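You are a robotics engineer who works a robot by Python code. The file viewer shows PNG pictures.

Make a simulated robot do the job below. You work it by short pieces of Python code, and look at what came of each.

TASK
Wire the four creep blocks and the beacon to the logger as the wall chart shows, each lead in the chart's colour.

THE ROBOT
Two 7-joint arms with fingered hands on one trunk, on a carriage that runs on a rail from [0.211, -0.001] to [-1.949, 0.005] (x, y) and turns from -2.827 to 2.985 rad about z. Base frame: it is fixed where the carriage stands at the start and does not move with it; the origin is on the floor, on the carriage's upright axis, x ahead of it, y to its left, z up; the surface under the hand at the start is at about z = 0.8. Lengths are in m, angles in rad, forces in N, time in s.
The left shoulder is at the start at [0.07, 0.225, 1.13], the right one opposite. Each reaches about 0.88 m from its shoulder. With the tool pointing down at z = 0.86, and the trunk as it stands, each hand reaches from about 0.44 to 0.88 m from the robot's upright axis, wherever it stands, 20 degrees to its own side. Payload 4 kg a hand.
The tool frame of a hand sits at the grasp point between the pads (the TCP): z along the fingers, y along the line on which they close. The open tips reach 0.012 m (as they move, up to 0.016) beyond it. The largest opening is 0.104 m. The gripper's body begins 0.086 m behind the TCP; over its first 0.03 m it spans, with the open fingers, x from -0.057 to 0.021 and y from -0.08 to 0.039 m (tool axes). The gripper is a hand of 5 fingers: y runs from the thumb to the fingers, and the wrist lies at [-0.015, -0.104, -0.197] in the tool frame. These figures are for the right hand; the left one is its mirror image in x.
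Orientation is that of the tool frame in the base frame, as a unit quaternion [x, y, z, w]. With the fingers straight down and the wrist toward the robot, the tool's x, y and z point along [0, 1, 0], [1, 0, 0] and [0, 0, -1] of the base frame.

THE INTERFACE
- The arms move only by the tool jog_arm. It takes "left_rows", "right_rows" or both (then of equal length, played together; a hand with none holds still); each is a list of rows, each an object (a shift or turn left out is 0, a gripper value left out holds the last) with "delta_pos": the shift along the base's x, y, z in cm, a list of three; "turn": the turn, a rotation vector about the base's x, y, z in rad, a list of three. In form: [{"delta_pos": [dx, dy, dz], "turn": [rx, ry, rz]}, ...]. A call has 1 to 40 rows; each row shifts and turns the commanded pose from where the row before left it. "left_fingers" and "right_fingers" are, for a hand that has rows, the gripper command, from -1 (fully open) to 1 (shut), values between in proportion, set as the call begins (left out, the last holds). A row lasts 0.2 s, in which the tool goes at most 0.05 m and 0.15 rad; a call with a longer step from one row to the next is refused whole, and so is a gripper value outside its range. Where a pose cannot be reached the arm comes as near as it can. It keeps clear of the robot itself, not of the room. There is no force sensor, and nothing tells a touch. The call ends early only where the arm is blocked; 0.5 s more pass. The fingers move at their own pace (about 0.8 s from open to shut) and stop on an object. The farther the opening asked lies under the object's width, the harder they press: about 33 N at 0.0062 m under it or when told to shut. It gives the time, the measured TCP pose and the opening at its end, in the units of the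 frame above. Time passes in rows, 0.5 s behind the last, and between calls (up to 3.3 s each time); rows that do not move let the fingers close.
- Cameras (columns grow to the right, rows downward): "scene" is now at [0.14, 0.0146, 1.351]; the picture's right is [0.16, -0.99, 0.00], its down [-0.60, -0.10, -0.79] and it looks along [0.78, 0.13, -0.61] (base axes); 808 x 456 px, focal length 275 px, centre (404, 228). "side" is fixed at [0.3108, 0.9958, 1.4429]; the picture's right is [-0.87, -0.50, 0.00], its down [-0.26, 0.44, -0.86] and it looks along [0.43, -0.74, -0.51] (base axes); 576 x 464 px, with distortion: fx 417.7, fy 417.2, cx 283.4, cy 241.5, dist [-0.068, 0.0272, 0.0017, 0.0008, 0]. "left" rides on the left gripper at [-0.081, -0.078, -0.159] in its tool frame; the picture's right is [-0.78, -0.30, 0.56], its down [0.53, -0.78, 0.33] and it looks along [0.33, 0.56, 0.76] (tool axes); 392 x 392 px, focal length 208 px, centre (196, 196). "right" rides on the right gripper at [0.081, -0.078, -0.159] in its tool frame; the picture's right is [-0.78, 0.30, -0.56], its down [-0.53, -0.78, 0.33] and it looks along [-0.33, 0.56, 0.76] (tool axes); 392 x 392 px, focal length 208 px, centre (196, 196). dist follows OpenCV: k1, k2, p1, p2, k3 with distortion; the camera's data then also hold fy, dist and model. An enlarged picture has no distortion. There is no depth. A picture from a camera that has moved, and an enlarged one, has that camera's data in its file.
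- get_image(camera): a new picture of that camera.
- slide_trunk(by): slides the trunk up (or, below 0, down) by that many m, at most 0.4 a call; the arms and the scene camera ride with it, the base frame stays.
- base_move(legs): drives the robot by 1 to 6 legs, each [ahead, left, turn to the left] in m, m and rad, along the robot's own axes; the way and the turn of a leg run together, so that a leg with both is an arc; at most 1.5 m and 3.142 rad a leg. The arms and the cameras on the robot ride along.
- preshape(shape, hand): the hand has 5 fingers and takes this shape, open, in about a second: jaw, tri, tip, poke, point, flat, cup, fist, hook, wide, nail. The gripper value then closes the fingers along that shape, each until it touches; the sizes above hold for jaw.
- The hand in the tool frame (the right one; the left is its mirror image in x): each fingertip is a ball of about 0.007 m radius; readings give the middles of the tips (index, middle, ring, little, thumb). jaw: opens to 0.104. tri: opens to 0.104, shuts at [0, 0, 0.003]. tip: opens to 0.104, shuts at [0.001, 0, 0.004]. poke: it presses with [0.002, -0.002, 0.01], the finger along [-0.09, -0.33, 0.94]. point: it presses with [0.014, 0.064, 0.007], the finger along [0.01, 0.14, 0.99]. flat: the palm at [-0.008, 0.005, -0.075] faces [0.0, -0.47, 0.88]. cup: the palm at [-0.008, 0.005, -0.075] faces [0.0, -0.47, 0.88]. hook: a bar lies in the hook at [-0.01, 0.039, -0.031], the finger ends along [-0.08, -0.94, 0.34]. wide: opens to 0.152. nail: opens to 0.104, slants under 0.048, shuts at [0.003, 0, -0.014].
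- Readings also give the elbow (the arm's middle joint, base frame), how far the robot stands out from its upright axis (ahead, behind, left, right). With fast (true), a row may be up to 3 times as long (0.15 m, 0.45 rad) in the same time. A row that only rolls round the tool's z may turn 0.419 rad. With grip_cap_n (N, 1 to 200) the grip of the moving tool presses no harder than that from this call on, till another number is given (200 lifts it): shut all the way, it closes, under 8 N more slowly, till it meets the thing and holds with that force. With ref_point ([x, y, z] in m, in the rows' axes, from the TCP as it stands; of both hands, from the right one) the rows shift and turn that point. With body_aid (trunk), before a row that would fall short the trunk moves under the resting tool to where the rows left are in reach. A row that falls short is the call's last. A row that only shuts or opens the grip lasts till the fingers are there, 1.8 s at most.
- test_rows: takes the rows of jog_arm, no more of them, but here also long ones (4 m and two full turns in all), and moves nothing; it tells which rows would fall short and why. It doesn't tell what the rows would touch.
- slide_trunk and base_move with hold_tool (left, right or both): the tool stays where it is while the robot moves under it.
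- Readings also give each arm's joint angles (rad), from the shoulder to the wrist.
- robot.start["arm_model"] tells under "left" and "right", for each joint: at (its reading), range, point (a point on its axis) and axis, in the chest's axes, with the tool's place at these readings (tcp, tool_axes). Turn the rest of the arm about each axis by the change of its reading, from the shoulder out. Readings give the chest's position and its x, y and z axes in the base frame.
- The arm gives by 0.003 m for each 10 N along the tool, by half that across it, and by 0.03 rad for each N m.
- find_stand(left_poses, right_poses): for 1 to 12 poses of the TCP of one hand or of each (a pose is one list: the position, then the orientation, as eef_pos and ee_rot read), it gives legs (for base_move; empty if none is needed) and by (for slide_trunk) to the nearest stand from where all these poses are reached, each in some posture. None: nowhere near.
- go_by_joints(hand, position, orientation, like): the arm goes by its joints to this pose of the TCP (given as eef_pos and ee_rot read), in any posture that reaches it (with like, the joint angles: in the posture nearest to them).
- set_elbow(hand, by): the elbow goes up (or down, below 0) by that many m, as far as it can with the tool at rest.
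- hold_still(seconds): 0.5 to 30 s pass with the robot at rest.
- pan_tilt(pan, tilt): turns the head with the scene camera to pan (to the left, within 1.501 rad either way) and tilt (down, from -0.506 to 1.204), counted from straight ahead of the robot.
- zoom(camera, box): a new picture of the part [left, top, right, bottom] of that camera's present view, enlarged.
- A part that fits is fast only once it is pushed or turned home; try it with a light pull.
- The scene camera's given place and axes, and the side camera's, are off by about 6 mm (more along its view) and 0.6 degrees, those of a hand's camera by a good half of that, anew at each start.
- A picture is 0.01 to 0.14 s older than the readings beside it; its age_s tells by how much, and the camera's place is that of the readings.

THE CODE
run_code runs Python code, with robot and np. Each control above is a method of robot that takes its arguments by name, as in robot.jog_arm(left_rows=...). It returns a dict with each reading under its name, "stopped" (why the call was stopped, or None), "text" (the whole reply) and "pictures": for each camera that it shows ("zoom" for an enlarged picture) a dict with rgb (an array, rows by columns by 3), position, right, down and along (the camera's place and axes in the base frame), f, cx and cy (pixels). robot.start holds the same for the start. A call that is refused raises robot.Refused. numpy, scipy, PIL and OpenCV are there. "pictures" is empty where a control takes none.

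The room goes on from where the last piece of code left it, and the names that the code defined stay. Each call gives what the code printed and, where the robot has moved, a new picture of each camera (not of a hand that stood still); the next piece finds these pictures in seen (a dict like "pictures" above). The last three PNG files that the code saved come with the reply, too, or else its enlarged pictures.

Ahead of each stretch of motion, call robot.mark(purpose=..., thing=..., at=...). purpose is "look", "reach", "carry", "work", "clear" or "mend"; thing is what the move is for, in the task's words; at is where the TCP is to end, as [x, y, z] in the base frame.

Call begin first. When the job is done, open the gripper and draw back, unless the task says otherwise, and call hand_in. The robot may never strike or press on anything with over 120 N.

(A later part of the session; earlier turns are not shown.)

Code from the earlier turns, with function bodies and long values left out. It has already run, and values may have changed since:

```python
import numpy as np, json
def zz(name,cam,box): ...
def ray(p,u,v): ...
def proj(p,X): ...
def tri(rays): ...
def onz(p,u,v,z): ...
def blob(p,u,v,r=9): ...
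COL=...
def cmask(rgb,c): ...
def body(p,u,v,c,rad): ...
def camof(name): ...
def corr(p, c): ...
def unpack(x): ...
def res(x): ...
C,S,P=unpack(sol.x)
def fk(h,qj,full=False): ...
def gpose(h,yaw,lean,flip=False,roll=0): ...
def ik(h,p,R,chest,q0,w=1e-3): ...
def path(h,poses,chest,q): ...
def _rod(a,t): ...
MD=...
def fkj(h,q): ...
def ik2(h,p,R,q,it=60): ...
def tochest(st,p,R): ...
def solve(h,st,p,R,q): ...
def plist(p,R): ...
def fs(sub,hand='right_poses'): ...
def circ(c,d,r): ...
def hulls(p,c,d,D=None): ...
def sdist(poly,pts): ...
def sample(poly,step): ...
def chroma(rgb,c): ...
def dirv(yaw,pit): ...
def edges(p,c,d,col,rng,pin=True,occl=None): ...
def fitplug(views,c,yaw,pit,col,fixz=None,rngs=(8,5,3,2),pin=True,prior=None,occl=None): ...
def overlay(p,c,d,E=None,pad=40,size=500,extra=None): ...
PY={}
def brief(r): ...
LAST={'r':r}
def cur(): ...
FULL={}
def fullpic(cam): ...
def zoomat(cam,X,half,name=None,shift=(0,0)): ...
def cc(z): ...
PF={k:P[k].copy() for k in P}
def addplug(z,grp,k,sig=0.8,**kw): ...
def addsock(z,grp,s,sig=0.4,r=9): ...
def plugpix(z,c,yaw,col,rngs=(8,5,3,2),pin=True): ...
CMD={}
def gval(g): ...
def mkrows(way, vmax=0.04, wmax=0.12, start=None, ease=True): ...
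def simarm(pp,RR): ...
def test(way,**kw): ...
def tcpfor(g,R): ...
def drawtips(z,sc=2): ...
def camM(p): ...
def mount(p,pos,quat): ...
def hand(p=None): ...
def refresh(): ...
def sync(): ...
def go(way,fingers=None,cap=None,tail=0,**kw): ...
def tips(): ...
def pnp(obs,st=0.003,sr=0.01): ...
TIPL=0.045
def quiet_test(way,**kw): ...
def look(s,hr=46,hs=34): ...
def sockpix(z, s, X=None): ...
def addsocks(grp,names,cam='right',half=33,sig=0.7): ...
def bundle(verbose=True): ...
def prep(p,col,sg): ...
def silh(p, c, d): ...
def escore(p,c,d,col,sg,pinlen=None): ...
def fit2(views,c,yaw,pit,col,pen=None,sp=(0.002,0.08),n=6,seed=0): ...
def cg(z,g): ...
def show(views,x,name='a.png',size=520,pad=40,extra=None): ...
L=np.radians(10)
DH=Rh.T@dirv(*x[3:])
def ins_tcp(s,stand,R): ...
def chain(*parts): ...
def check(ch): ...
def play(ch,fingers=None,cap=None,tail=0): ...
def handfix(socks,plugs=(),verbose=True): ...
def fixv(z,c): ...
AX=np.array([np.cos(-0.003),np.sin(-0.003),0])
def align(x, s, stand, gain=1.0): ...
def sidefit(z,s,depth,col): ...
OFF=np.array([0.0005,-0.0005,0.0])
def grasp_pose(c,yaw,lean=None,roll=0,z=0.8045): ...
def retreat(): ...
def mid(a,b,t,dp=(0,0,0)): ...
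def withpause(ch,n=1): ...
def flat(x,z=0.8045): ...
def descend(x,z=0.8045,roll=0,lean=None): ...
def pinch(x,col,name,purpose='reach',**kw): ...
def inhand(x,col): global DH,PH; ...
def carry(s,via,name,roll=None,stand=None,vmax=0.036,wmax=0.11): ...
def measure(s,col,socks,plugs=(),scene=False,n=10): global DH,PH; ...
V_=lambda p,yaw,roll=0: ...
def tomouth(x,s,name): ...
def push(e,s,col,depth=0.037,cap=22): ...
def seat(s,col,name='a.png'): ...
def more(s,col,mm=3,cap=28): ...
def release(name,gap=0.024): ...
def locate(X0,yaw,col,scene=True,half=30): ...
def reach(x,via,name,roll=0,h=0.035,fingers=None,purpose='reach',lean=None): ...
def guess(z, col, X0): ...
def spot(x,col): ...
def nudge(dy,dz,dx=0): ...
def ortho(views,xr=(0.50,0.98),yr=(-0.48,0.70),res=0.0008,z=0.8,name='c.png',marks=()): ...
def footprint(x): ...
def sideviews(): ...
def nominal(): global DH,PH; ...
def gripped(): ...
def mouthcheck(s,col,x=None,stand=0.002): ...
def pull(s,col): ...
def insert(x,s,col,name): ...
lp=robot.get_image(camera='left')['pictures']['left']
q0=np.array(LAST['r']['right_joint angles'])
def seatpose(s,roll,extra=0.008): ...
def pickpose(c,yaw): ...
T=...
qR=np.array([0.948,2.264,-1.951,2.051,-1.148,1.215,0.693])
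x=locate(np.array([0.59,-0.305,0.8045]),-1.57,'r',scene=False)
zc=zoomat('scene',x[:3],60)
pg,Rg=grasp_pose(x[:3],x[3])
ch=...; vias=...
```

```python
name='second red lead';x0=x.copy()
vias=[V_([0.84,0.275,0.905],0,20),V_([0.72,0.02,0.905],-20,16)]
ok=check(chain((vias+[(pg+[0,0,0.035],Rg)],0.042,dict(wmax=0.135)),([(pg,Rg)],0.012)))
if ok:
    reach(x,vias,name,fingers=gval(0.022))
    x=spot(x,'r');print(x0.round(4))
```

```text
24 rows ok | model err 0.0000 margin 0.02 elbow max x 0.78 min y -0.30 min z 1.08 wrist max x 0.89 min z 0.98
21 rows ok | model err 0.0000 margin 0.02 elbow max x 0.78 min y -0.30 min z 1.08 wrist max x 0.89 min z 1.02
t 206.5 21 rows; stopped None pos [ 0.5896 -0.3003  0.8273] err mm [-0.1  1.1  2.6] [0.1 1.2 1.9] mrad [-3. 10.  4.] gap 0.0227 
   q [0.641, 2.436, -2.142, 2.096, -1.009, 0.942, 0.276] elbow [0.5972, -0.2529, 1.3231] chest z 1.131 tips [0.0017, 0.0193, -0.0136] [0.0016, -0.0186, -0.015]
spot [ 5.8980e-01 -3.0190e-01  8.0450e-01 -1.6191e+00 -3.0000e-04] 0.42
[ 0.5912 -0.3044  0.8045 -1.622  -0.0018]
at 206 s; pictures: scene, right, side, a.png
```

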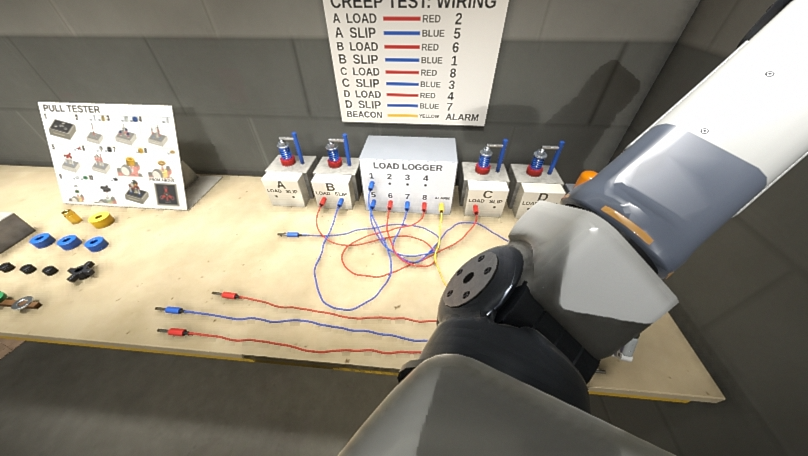

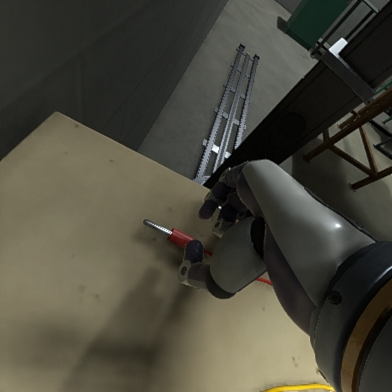

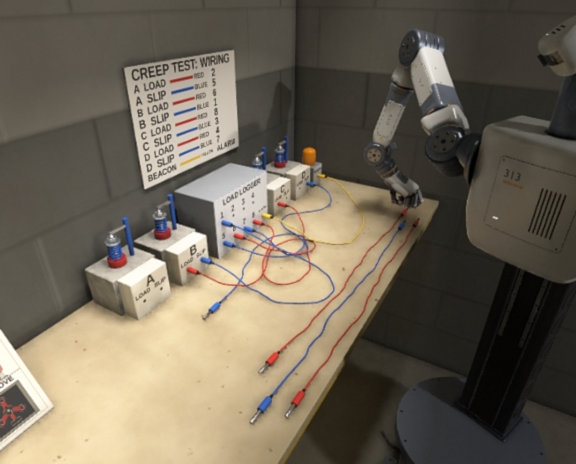

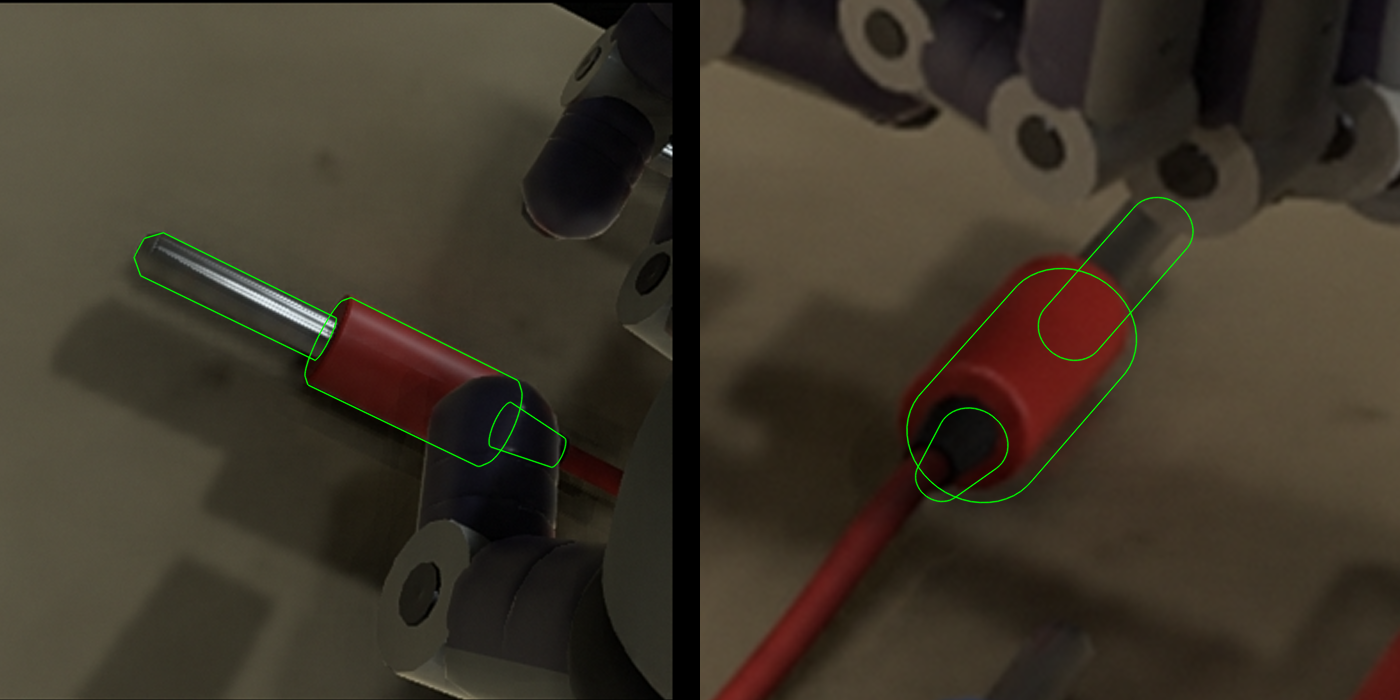

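```python
y=pinch(x,'r',name)
if gripped():
    nominal()
    carry('2',[V_([0.67,-0.15,0.885],-60,8),V_([0.79,0.07,0.915],-20,18)],name,roll=np.radians(20))
    x=measure('2','r',['2','3','4'])
```

```text
t 207.6 3 rows; stopped None pos [ 0.5907 -0.3002  0.7919] err mm [1.9 0.3 2.2] [0.9 1.8 3.4] mrad [-4.  6.  2.] gap 0.023 
   q [0.632, 2.306, -2.203, 2.054, -0.974, 0.827, 0.278] elbow [0.6367, -0.2449, 1.2985] chest z 1.1305 tips [0.0017, 0.0193, -0.0136] [0.0029, -0.0188, -0.015]
t 208.3 1 rows; stopped None pos [ 0.5895 -0.3006  0.7919] err mm [ 0.7 -0.1  2.2] [-1.9  1.8  3.3] mrad [-7. 11. -2.] gap 0.0118 
   q [0.632, 2.306, -2.204, 2.054, -0.974, 0.829, 0.278] elbow [0.6367, -0.2449, 1.2985] chest z 1.1307 tips [0.003, 0.0123, -0.0138] [0.0026, -0.0143, -0.0153]
plug [ 5.8920e-01 -3.0320e-01  8.0500e-01 -1.6258e+00 -1.0000e-04] 0.43 in hand [ 0.005   0.0004 -0.0125] [0.983 0.005 0.181] tips z [0.8061 0.8072]
grip ok
20 rows ok | model err 0.0000 margin 0.03 elbow max x 0.75 min y -0.24 min z 1.26 wrist max x 0.83 min z 0.98
t 212.9 20 rows; stopped None pos [0.8822 0.1631 0.8902] err mm [ 0.2  2.3 -1.2] [-0.6  2.  -0.1] mrad [-3. -1. -1.] gap 0.0083 
   q [-0.328, 1.96, -0.07, 1.782, -1.461, 1.384, -0.045] elbow [0.7599, -0.084, 1.2427] chest z 1.1295 tips [0.0035, 0.0111, -0.0134] [0.0024, -0.0144, -0.0146]
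2 [6.1 0.6] 0.95; 3 [5.5 0.7] 1.04; 4 [3.8 2.9] 0.86; 
 fix [ 0.5 -0.5  0.1 -0.5  0.1 -0.6] res [-0.  -0.2 -0.5  0.8  0.4 -0.6]
plug [0.8859 0.159  0.9018 0.0716 0.0146] 0.35 in hand [ 0.0051  0.0003 -0.0114] [ 0.98  -0.073  0.185] tip-socket mm [-31.    6.   -0.4]
at 213 s; pictures: scene, right, side, b.png, a.png
```

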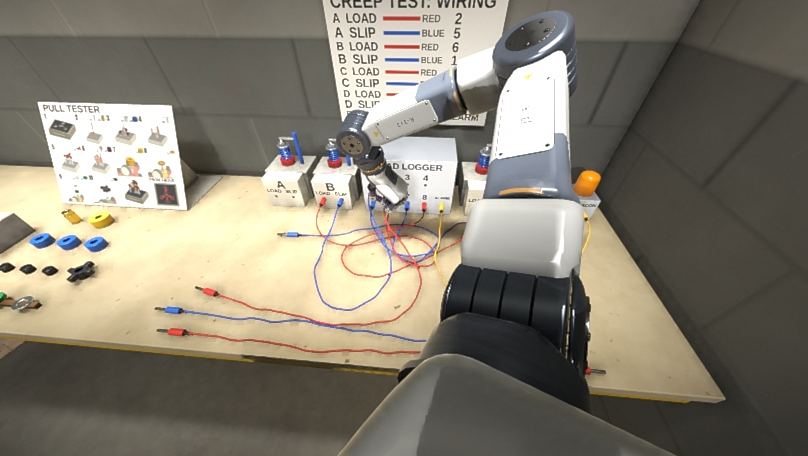

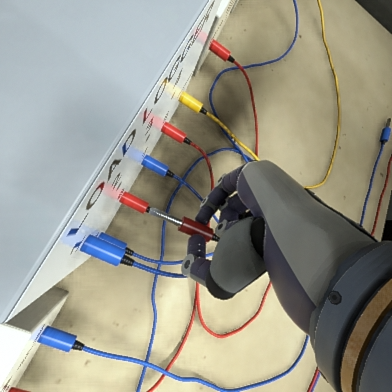

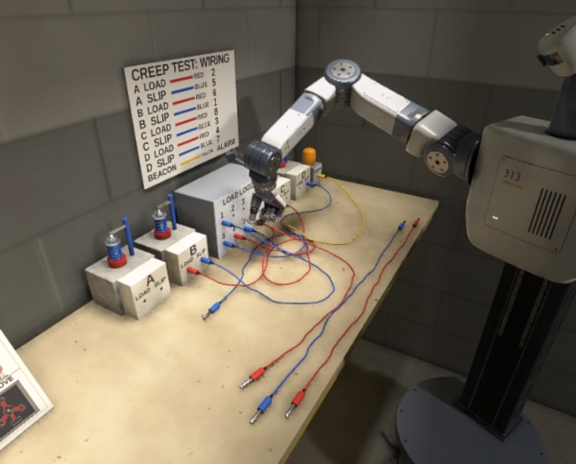

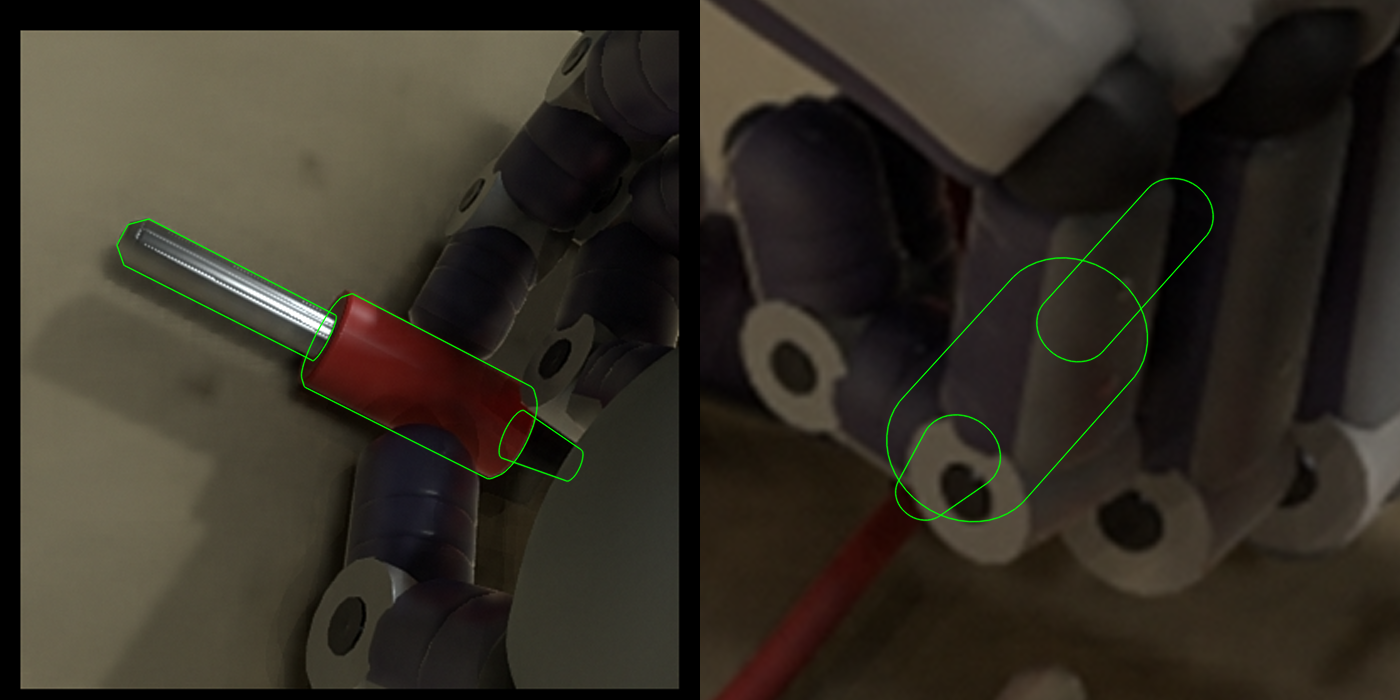

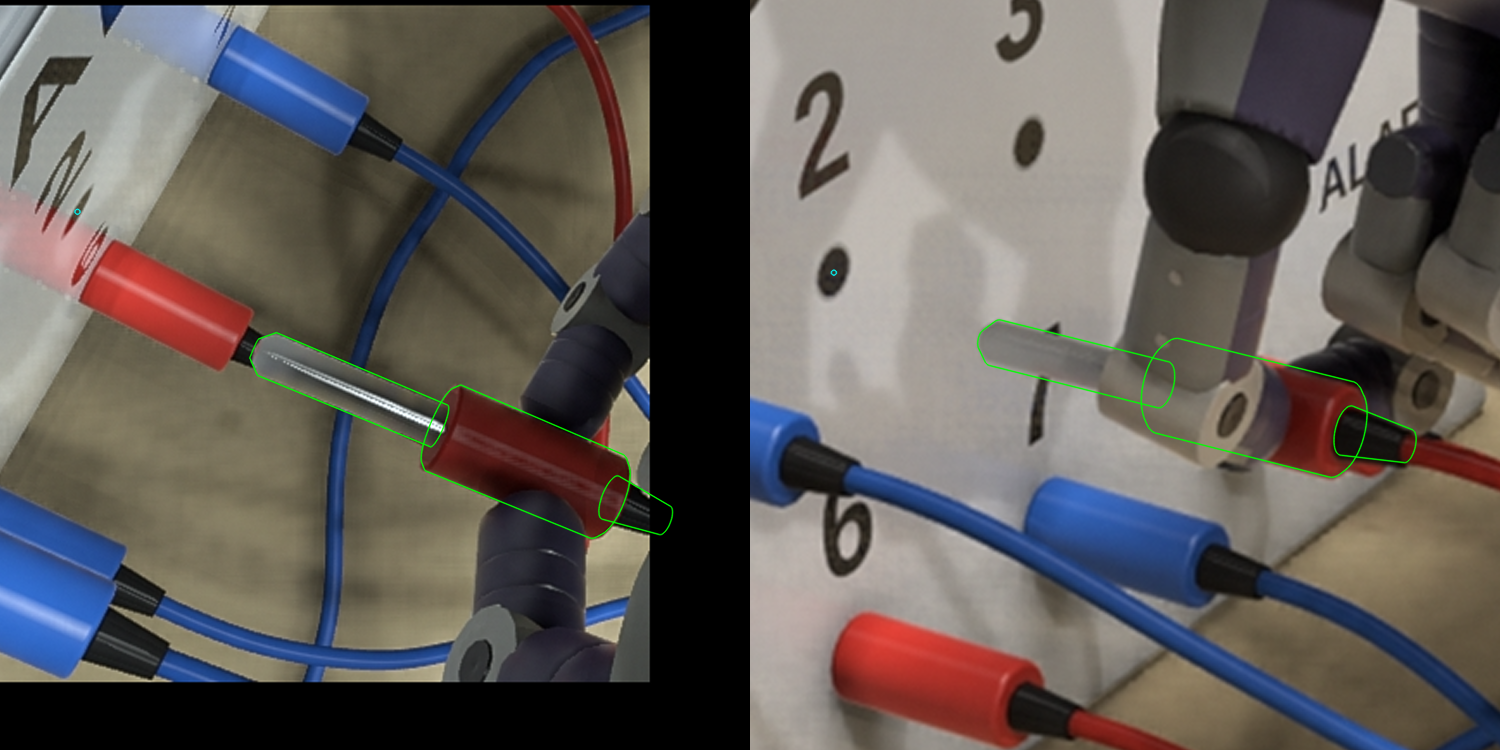

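```python
pe,Re=align(x,'2',0.003)
ch=chain(([(pe-0.012*AX,Re),(pe,Re),(pe+0.043*AX,Re)],0.011));ok=check(ch)
if ok: e=insert(x,'2','r',name)
```

```text
7 rows ok | model err 0.0000 margin 0.55 elbow max x 0.76 min y -0.08 min z 1.25 wrist max x 0.91 min z 1.11
t 213.9 3 rows; stopped None pos [0.9113 0.1585 0.8922] err mm [ 1.5  0.1 -0.3] [0.7 1.1 0.6] mrad [-5. -4.  3.] gap 0.0082 
   q [-0.391, 1.958, -0.026, 1.66, -1.415, 1.4, -0.091] elbow [0.7597, -0.0766, 1.242] chest z 1.1295 tips [0.0035, 0.0111, -0.0134] [0.0024, -0.0144, -0.0146]
tip-socket mm [-2.5 -1.2  1.2] least miss [-2.4 -0.9  1.4] yaw,pitch [-0.009  0.006] 0.22
t 214.4 1 rows; stopped None pos [0.911  0.1594 0.8919] err mm [1.2 0.3 0.8] [-0.4 -0.   0.8] mrad [-3. -5.  3.] gap 0.0082 
   q [-0.393, 1.958, -0.026, 1.662, -1.417, 1.396, -0.087] elbow [0.7597, -0.0766, 1.242] chest z 1.1294 tips [0.0035, 0.0111, -0.0134] [0.0024, -0.0144, -0.0146]
tip-socket mm [-2.7 -1.   0.6] least miss [-2.5 -0.5  0.8] yaw,pitch [-0.009  0.008] 0.21
t 216.5 9 rows; stopped None pos [0.9457 0.1611 0.8917] err mm [-6.1  1.7  1.2] [-6.9  1.5  2.3] mrad [-7. -2.  1.] gap 0.0067 
   q [-0.524, 1.974, 0.054, 1.499, -1.375, 1.379, -0.208] elbow [0.7631, -0.0585, 1.2371] chest z 1.1303 tips [0.0029, 0.0106, -0.0139] [0.0009, -0.0119, -0.0157]
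depth mm 30.5 dz 0.2 yaw,pitch [ 0.004 -0.011] 0.16
t 217.4 2 rows; stopped None pos [0.9428 0.1618 0.8902] err mm [ 1.7  2.4 -0.3] [0.2 1.4 1.6] mrad [-5. -6.  2.] gap 0.0082 
   q [-0.496, 1.972, 0.038, 1.527, -1.388, 1.381, -0.187] elbow [0.7677, -0.0646, 1.2387] chest z 1.1301 tips [0.0035, 0.0103, -0.0126] [0.0031, -0.0133, -0.0147]
depth mm 30.7 dz 0.0 yaw,pitch [ 0.001 -0.   ] 0.17
at 217 s; pictures: scene, right, side, c.png, a.png, b.png
```

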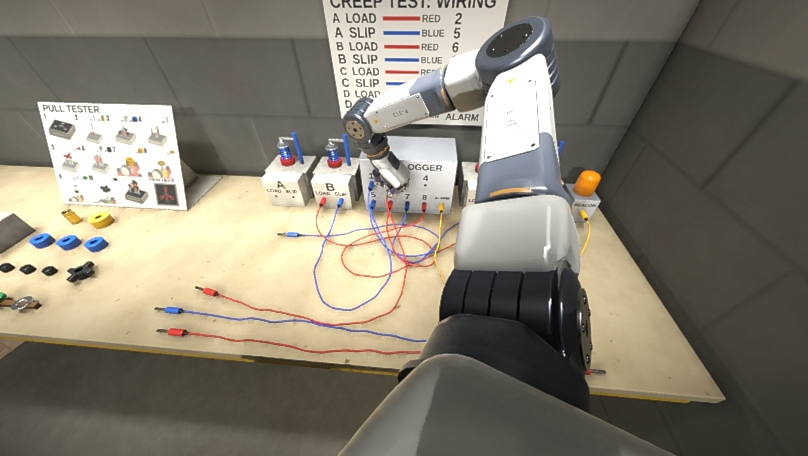

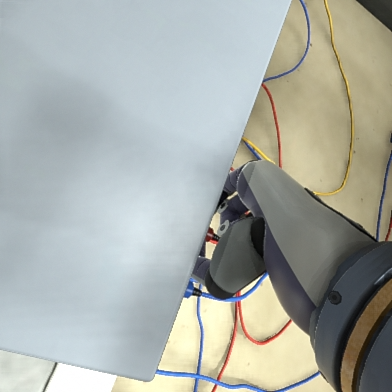

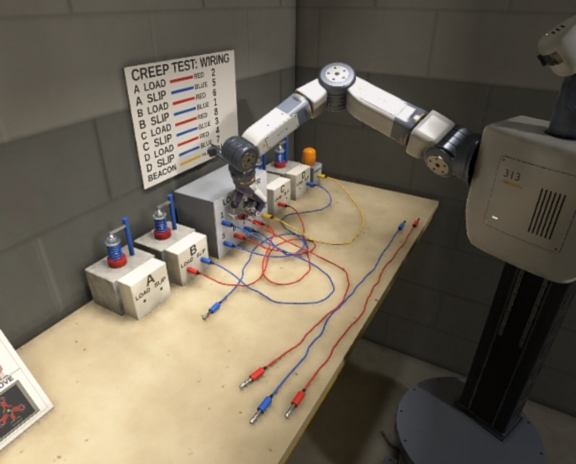

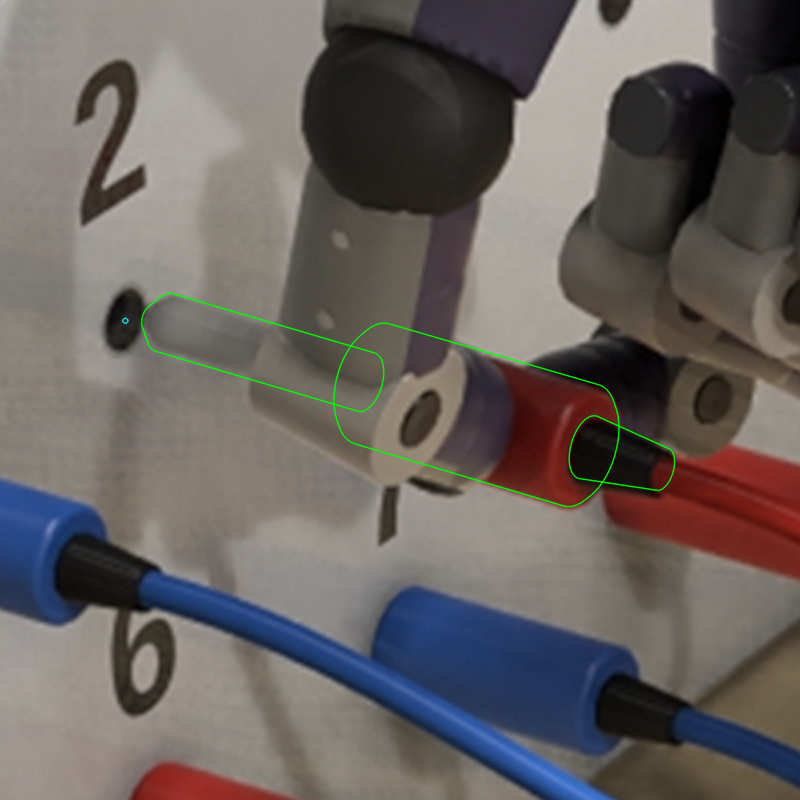

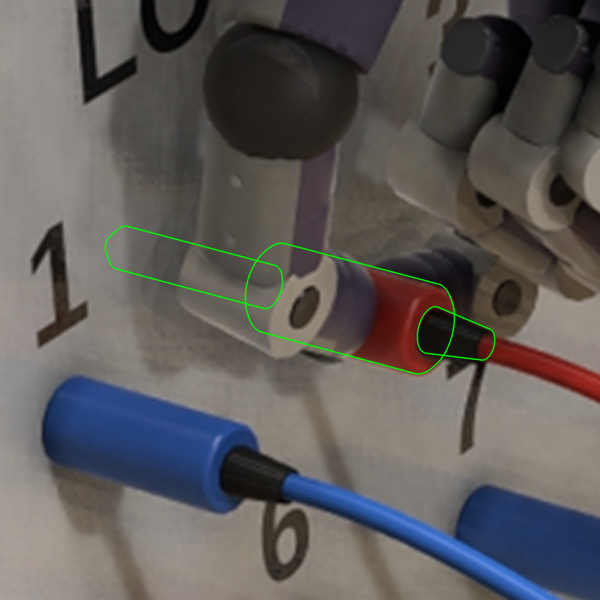

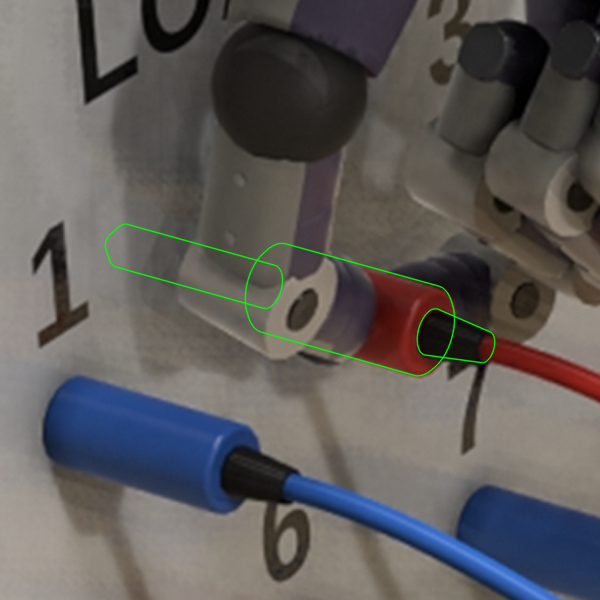

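```python
release(name)
x=locate(np.array([0.571,-0.205,0.8045]),-1.57,'b',scene=False)
ortho(sideviews(),marks=footprint(x),name='a.png',z=0.802)
pg,Rg=grasp_pose(x[:3],x[3]);print(pg,CMD['p'])
vias=[V_([0.84,0.10,0.925],-12,17),V_([0.69,-0.06,0.895],-48,8)]
ok=check(chain((vias+[(pg+[0,0,0.035],Rg)],0.042,dict(wmax=0.135)),([(pg,Rg)],0.012)))
```

```text
t 219.2 3 rows; stopped None pos [0.9262 0.1501 0.9177] err mm [ 0.3 -0.2  1.2] [-1.7  1.   0.8] mrad [-7. -5.  3.] gap 0.025 
   q [-0.311, 1.962, -0.061, 1.616, -1.401, 1.45, -0.155] elbow [0.7571, -0.0853, 1.2486] chest z 1.13 tips [0.0018, 0.0204, -0.014] [0.002, -0.0204, -0.0148]
located [ 0.5706 -0.2038  0.8045 -1.5819 -0.0018] 0.65
[ 0.5689234  -0.20083377  0.78969934] [0.92593661 0.15033554 0.91646149]
17 rows ok | model err 0.0000 margin 0.06 elbow max x 0.76 min y -0.21 min z 1.25 wrist max x 0.88 min z 0.98
at 219 s; pictures: scene, right, side, c.png, a.png
```

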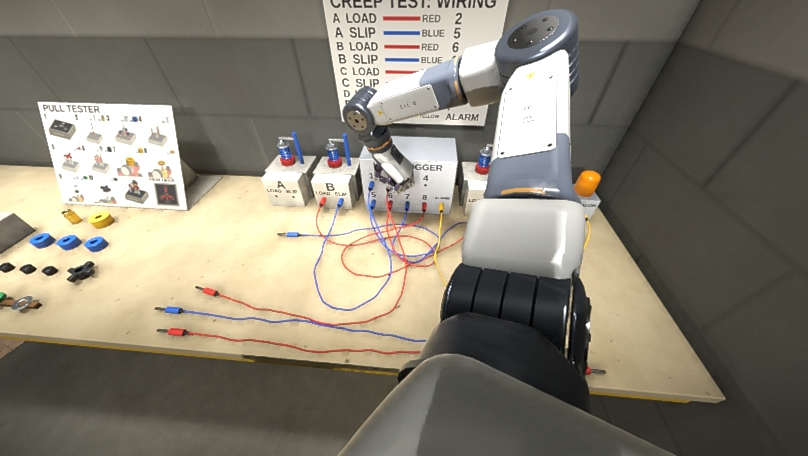

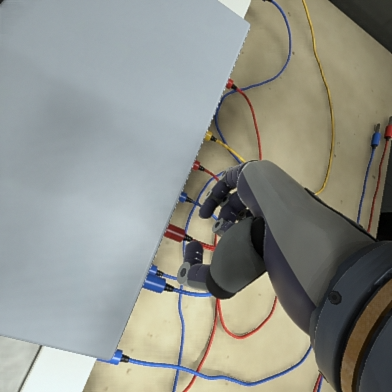

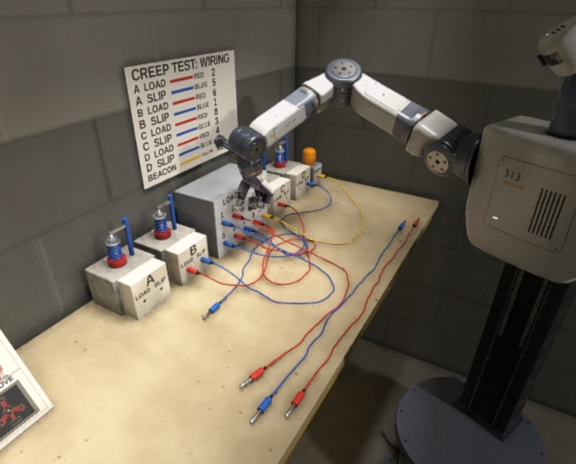

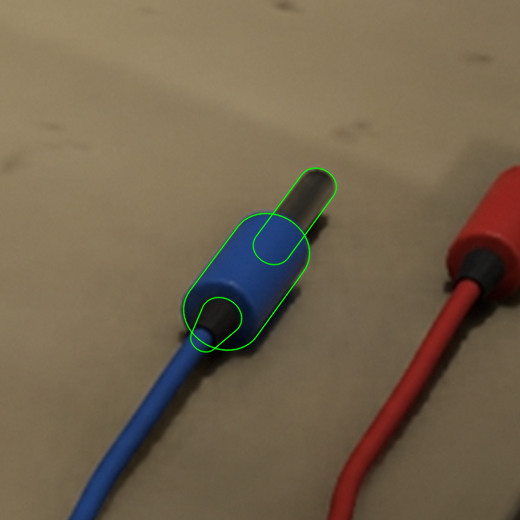

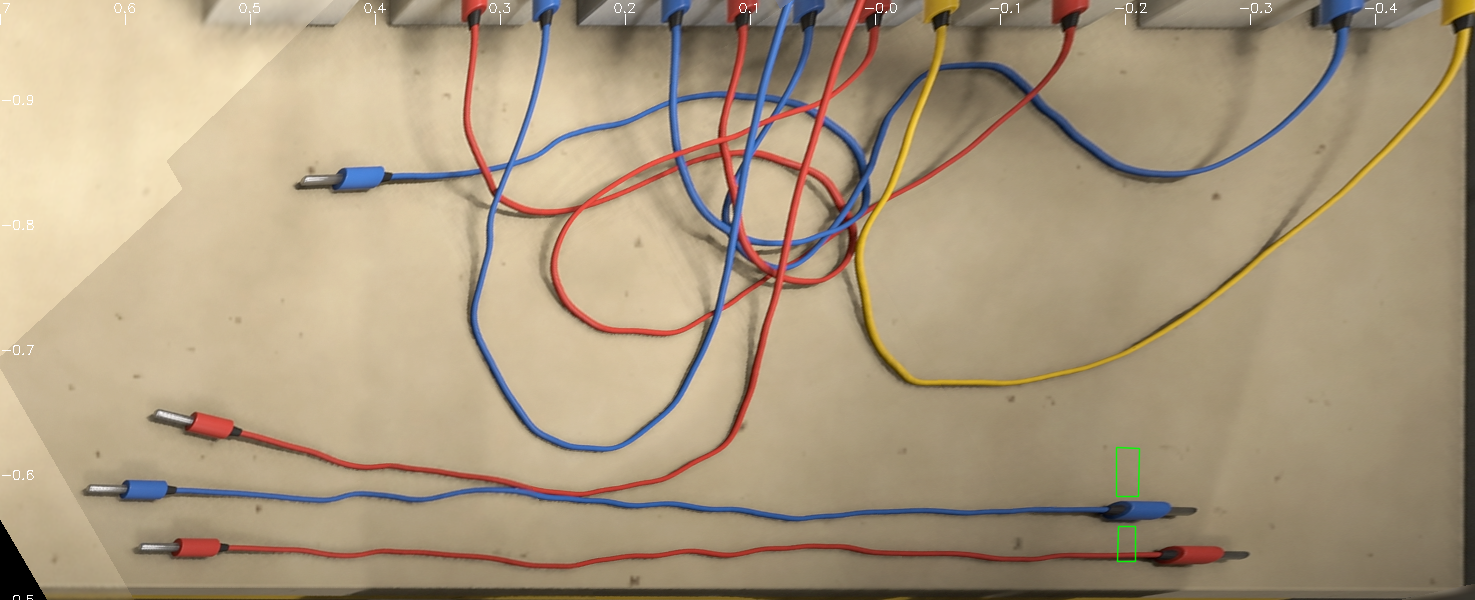

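```python
name='fourth blue lead';x0=x.copy()
reach(x,vias,name,fingers=gval(0.022))
x=spot(x,'b');print(x0.round(4))
```

```text
14 rows ok | model err 0.0000 margin 0.06 elbow max x 0.76 min y -0.21 min z 1.25 wrist max x 0.88 min z 1.02
t 222.4 14 rows; stopped None pos [ 0.5714 -0.2013  0.8234] err mm [ 2.5 -0.5 -1.3] [-1.4  1.  -0.7] mrad [-1.  8.  0.] gap 0.0215 
   q [0.415, 2.339, -1.874, 2.354, -1.007, 0.777, 0.552] elbow [0.647, -0.2049, 1.3309] chest z 1.1295 tips [0.0034, 0.0186, -0.0136] [0.0014, -0.0188, -0.0155]
spot [ 5.7220e-01 -2.0240e-01  8.0450e-01 -1.5987e+00 -1.0000e-04] 0.43
[ 0.5706 -0.2038  0.8045 -1.5819 -0.0018]
at 222 s; pictures: scene, right, side, a.png
```

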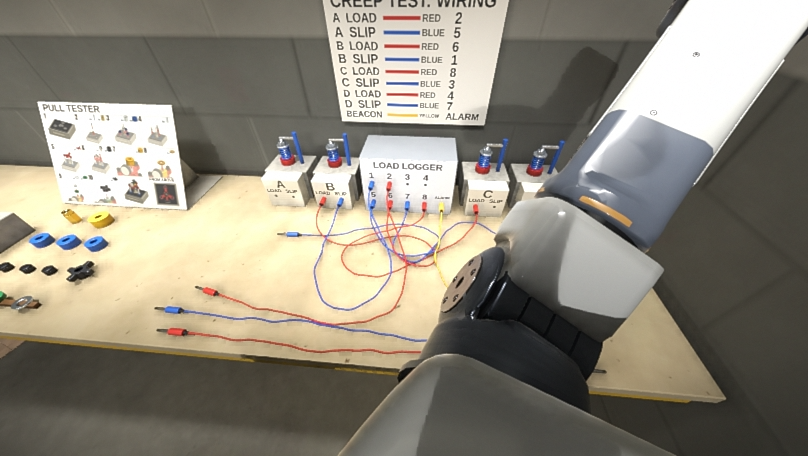

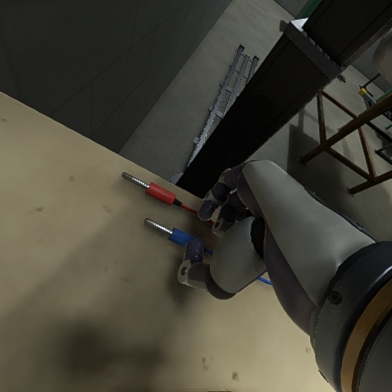

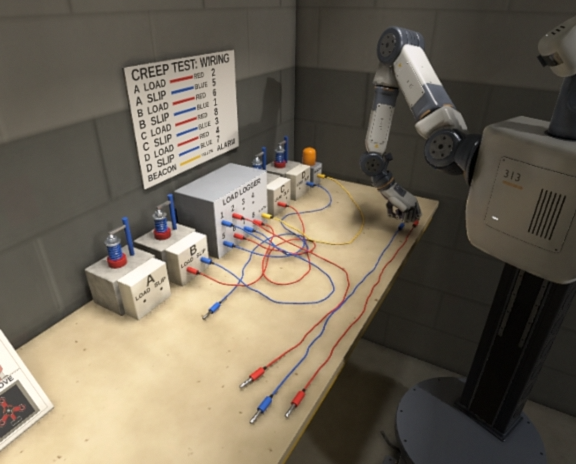

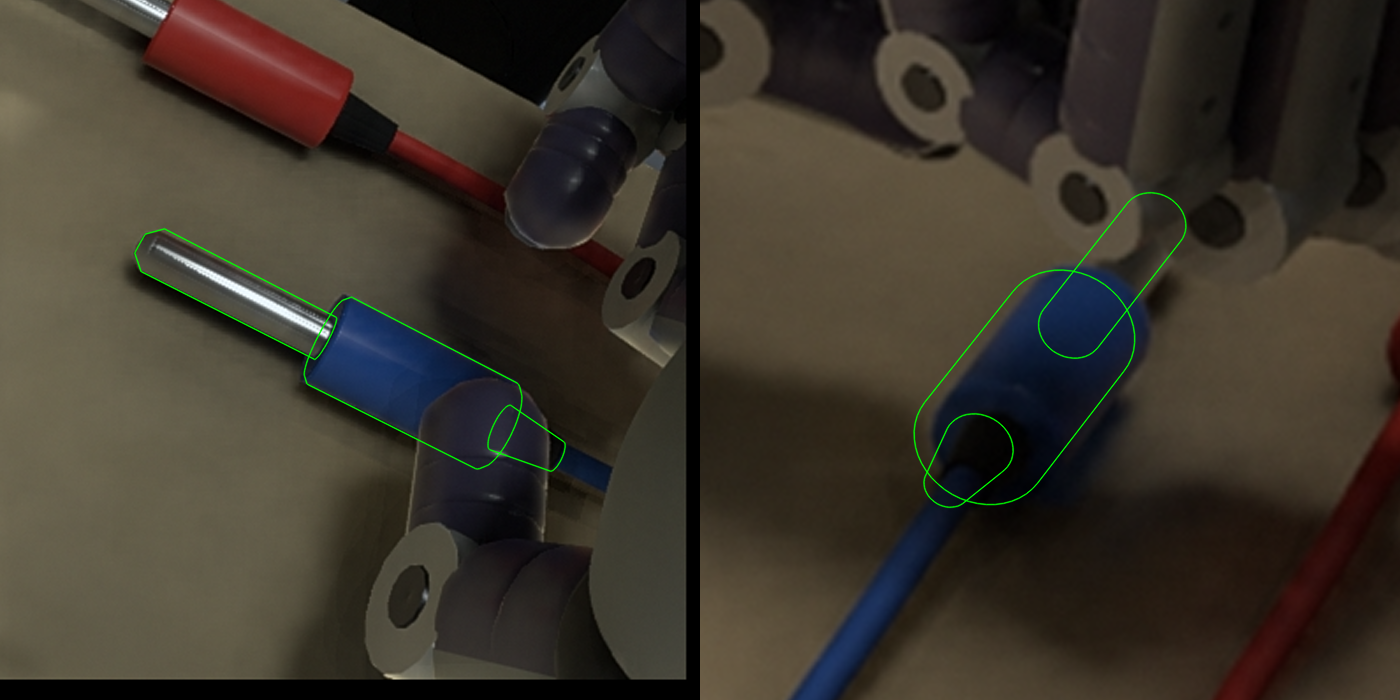

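```python
y=pinch(x,'b',name)
if gripped():
    nominal()
    carry('3',[V_([0.70,-0.15,0.875],-58,8),V_([0.81,0.0,0.912],-20,18)],name,roll=np.radians(20))
    x=measure('3','b',['3','4'])
```

```text
t 223.5 3 rows; stopped None pos [ 0.5686 -0.1989  0.7926] err mm [0.1 0.6 2.9] [-0.1  0.9  3.2] mrad [-5.  8.  7.] gap 0.0218 
   q [0.44, 2.218, -1.923, 2.304, -1.047, 0.705, 0.616] elbow [0.6727, -0.2081, 1.2997] chest z 1.13 tips [0.0032, 0.0181, -0.0136] [0.0025, -0.0184, -0.0151]
t 224.3 1 rows; stopped None pos [ 0.5676 -0.1995  0.7926] err mm [-0.9 -0.1  2.9] [-0.9  1.7  4.6] mrad [-4. 13.  6.] gap 0.0127 
   q [0.44, 2.217, -1.923, 2.306, -1.045, 0.707, 0.616] elbow [0.6727, -0.2081, 1.2997] chest z 1.1288 tips [0.0022, 0.0129, -0.0129] [0.0028, -0.0137, -0.0149]
plug [ 5.6630e-01 -2.0220e-01  8.0490e-01 -1.5898e+00 -1.1000e-03] 0.48 in hand [ 0.0049  0.0014 -0.0116] [ 0.984 -0.003  0.179] tips z [0.8058 0.8076]
grip ok
19 rows ok | model err 0.0000 margin 0.11 elbow max x 0.74 min y -0.20 min z 1.25 wrist max x 0.83 min z 0.98
t 228.7 19 rows; stopped None pos [0.8818 0.1115 0.8912] err mm [ 0.1  0.9 -0.1] [ 0.2  1.3 -0.4] mrad [-5. -0.  1.] gap 0.0092 
   q [0.052, 1.948, -0.454, 1.869, -1.506, 1.372, -0.099] elbow [0.7408, -0.1304, 1.2472] chest z 1.1295 tips [0.0035, 0.0107, -0.0128] [0.0028, -0.0137, -0.0149]
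3 [-7.  -2.9] 0.84; 4 [10.6  6. ] 0.98; 
 fix [  4.5  -0.6 -10.5   0.   -0.    0.5] res [ 6.7  3.6 -7.1 -3.9]
plug [ 0.8848  0.1106  0.9053 -0.0129  0.0334] 0.36 in hand [ 0.0053 -0.005  -0.0129] [0.991 0.013 0.134] tip-socket mm [-31.8   3.9   4. ]
at 229 s; pictures: scene, right, side, b.png, a.png
```

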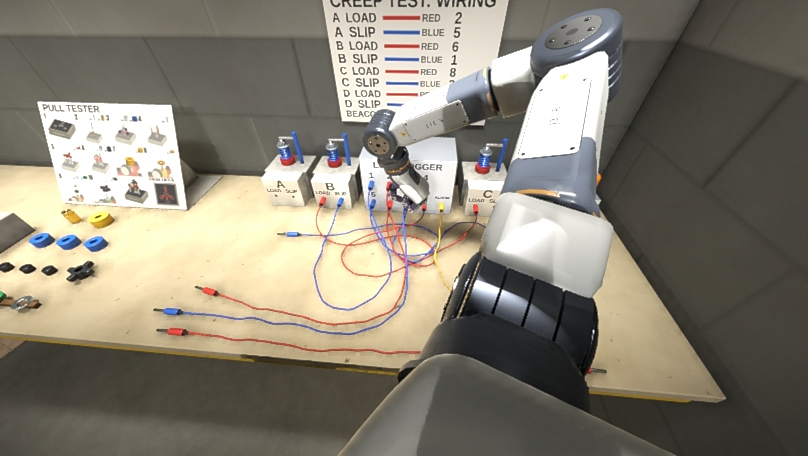

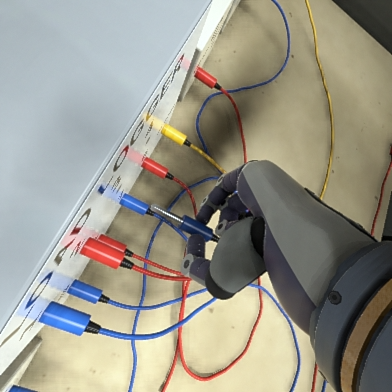

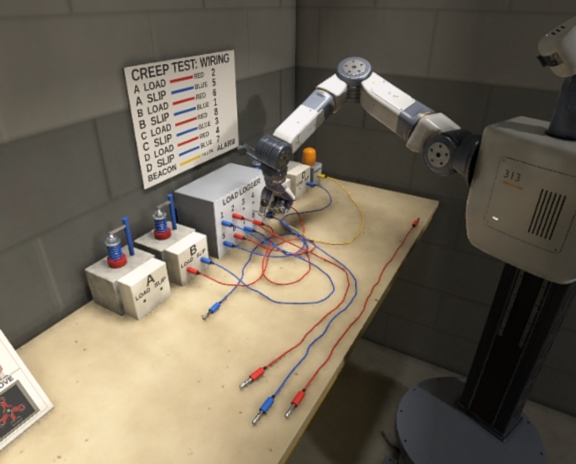

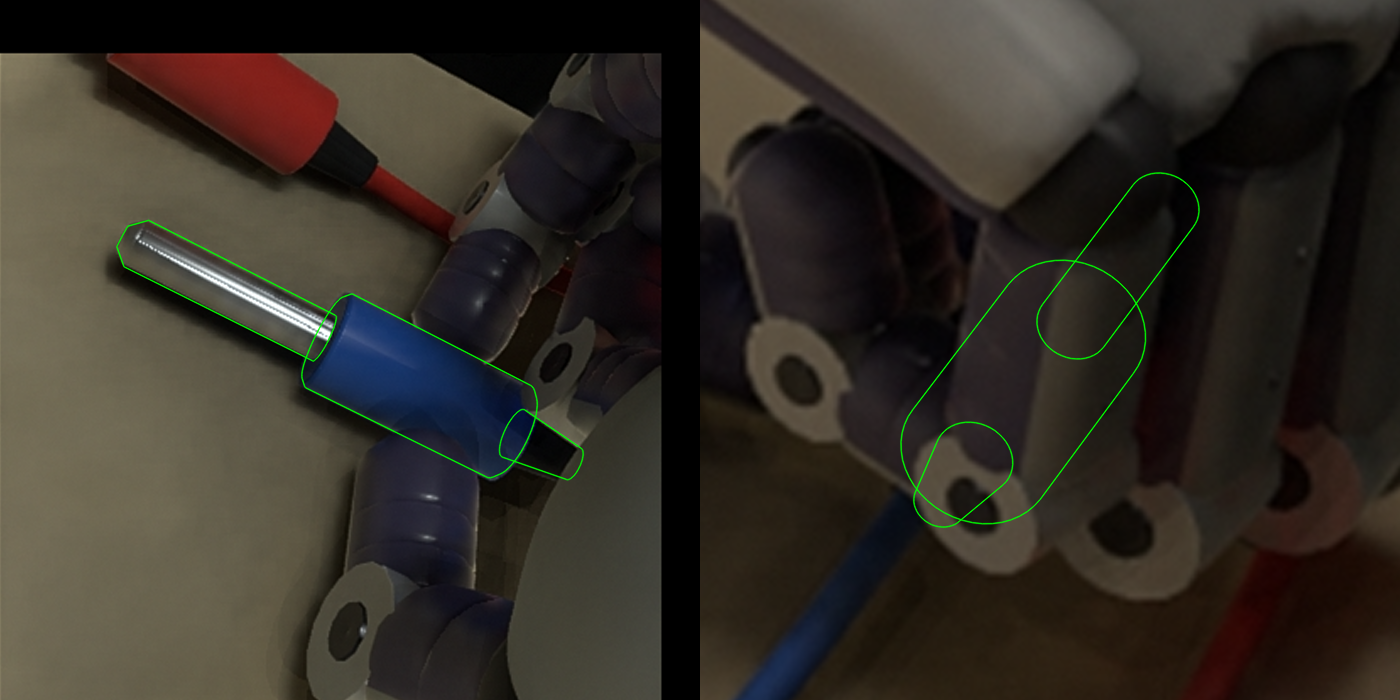

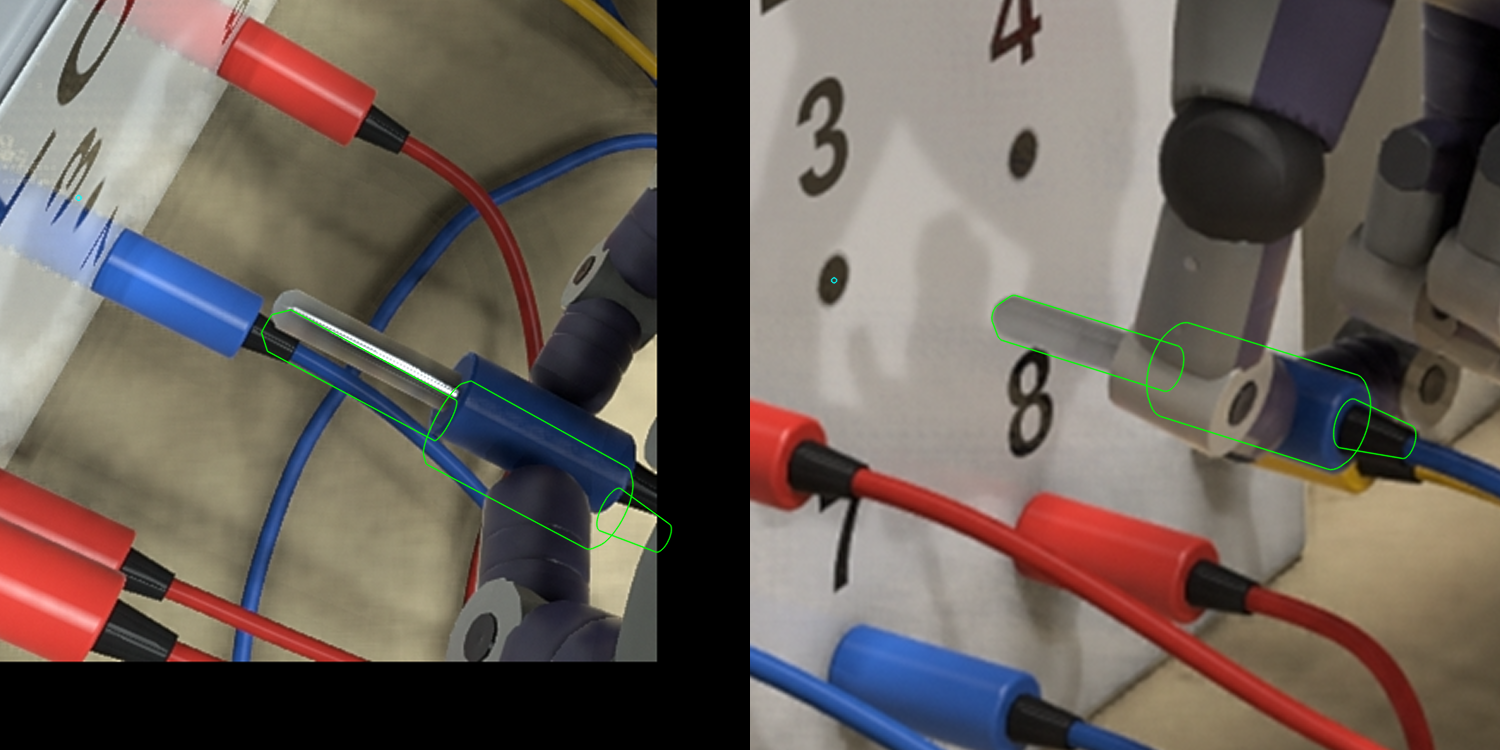

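```python
SC={'1':'b','2':'r','3':'b','4':'r','5':'b','6':'r','7':'b','8':'r','AA':'y','AL':'r','AS':'b','BL':'r','BS':'b','CL':'r','CS':'b','DL':'r','DS':'b','BE':'y'}
print(type(PF),type(PY),type(COL))
for s_,c_ in SC.items():
    PF['p'+s_]=S[s_]+(0.0308-TIPL)*AX;PY['p'+s_]=0.0;COL['p'+s_]=c_
def measure(s,col,socks,plugs=(),n=10):
    z1,z2,z3=look(s,58,34)
    cfix=handfix(socks,plugs)
    ph,Rh=hand(corr(FULL['right'],cfix));d0=Rh@DH;c0=ph+Rh@np.array([0.0051,0,-0.012])
    V=[fixv(z1,cfix),cc(z2)]
    pen=lambda x:0.1*max(0,np.linalg.norm(x[:3]-c0)/0.002-1)**2
    x,m=fit2(V,c0,np.arctan2(d0[1],d0[0]),np.arcsin(d0[2]),col,n=n,sp=(0.001,0.06),pen=pen)
    print('plug',x.round(4),m,'in hand',(Rh.T@(x[:3]-ph)).round(4),(Rh.T@dirv(*x[3:])).round(3),'tip-socket mm',((x[:3]+TIPL*dirv(*x[3:])-S[s])*1e3).round(1))
    show(V,x,size=750,pad=60,extra=S[s]);LAST['V']=V;LAST['hand']=(ph,Rh);return x
x=measure('3','b',['4'],['p1','p8','pAA'])
```

```text
<class 'dict'> <class 'dict'> <class 'dict'>
4 [10.6  6. ] 0.99; p1 [-1.3  5.4]; p8 [9.4 7. ]; pAA [9.  6.3]; 
 fix [ 3.5 -2.2 -5.3 -0.8 -0.5  0.4] res [-1.  -0.2  2.   0.7 -1.  -0.8 -0.3 -0.2]
plug [ 0.8868  0.1067  0.9029 -0.0041  0.0431] 0.32 in hand [ 0.0058 -0.0003 -0.0122] [ 0.991 -0.003  0.132] tip-socket mm [-29.8   0.4   2. ]
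at 229 s; pictures: a.png
```

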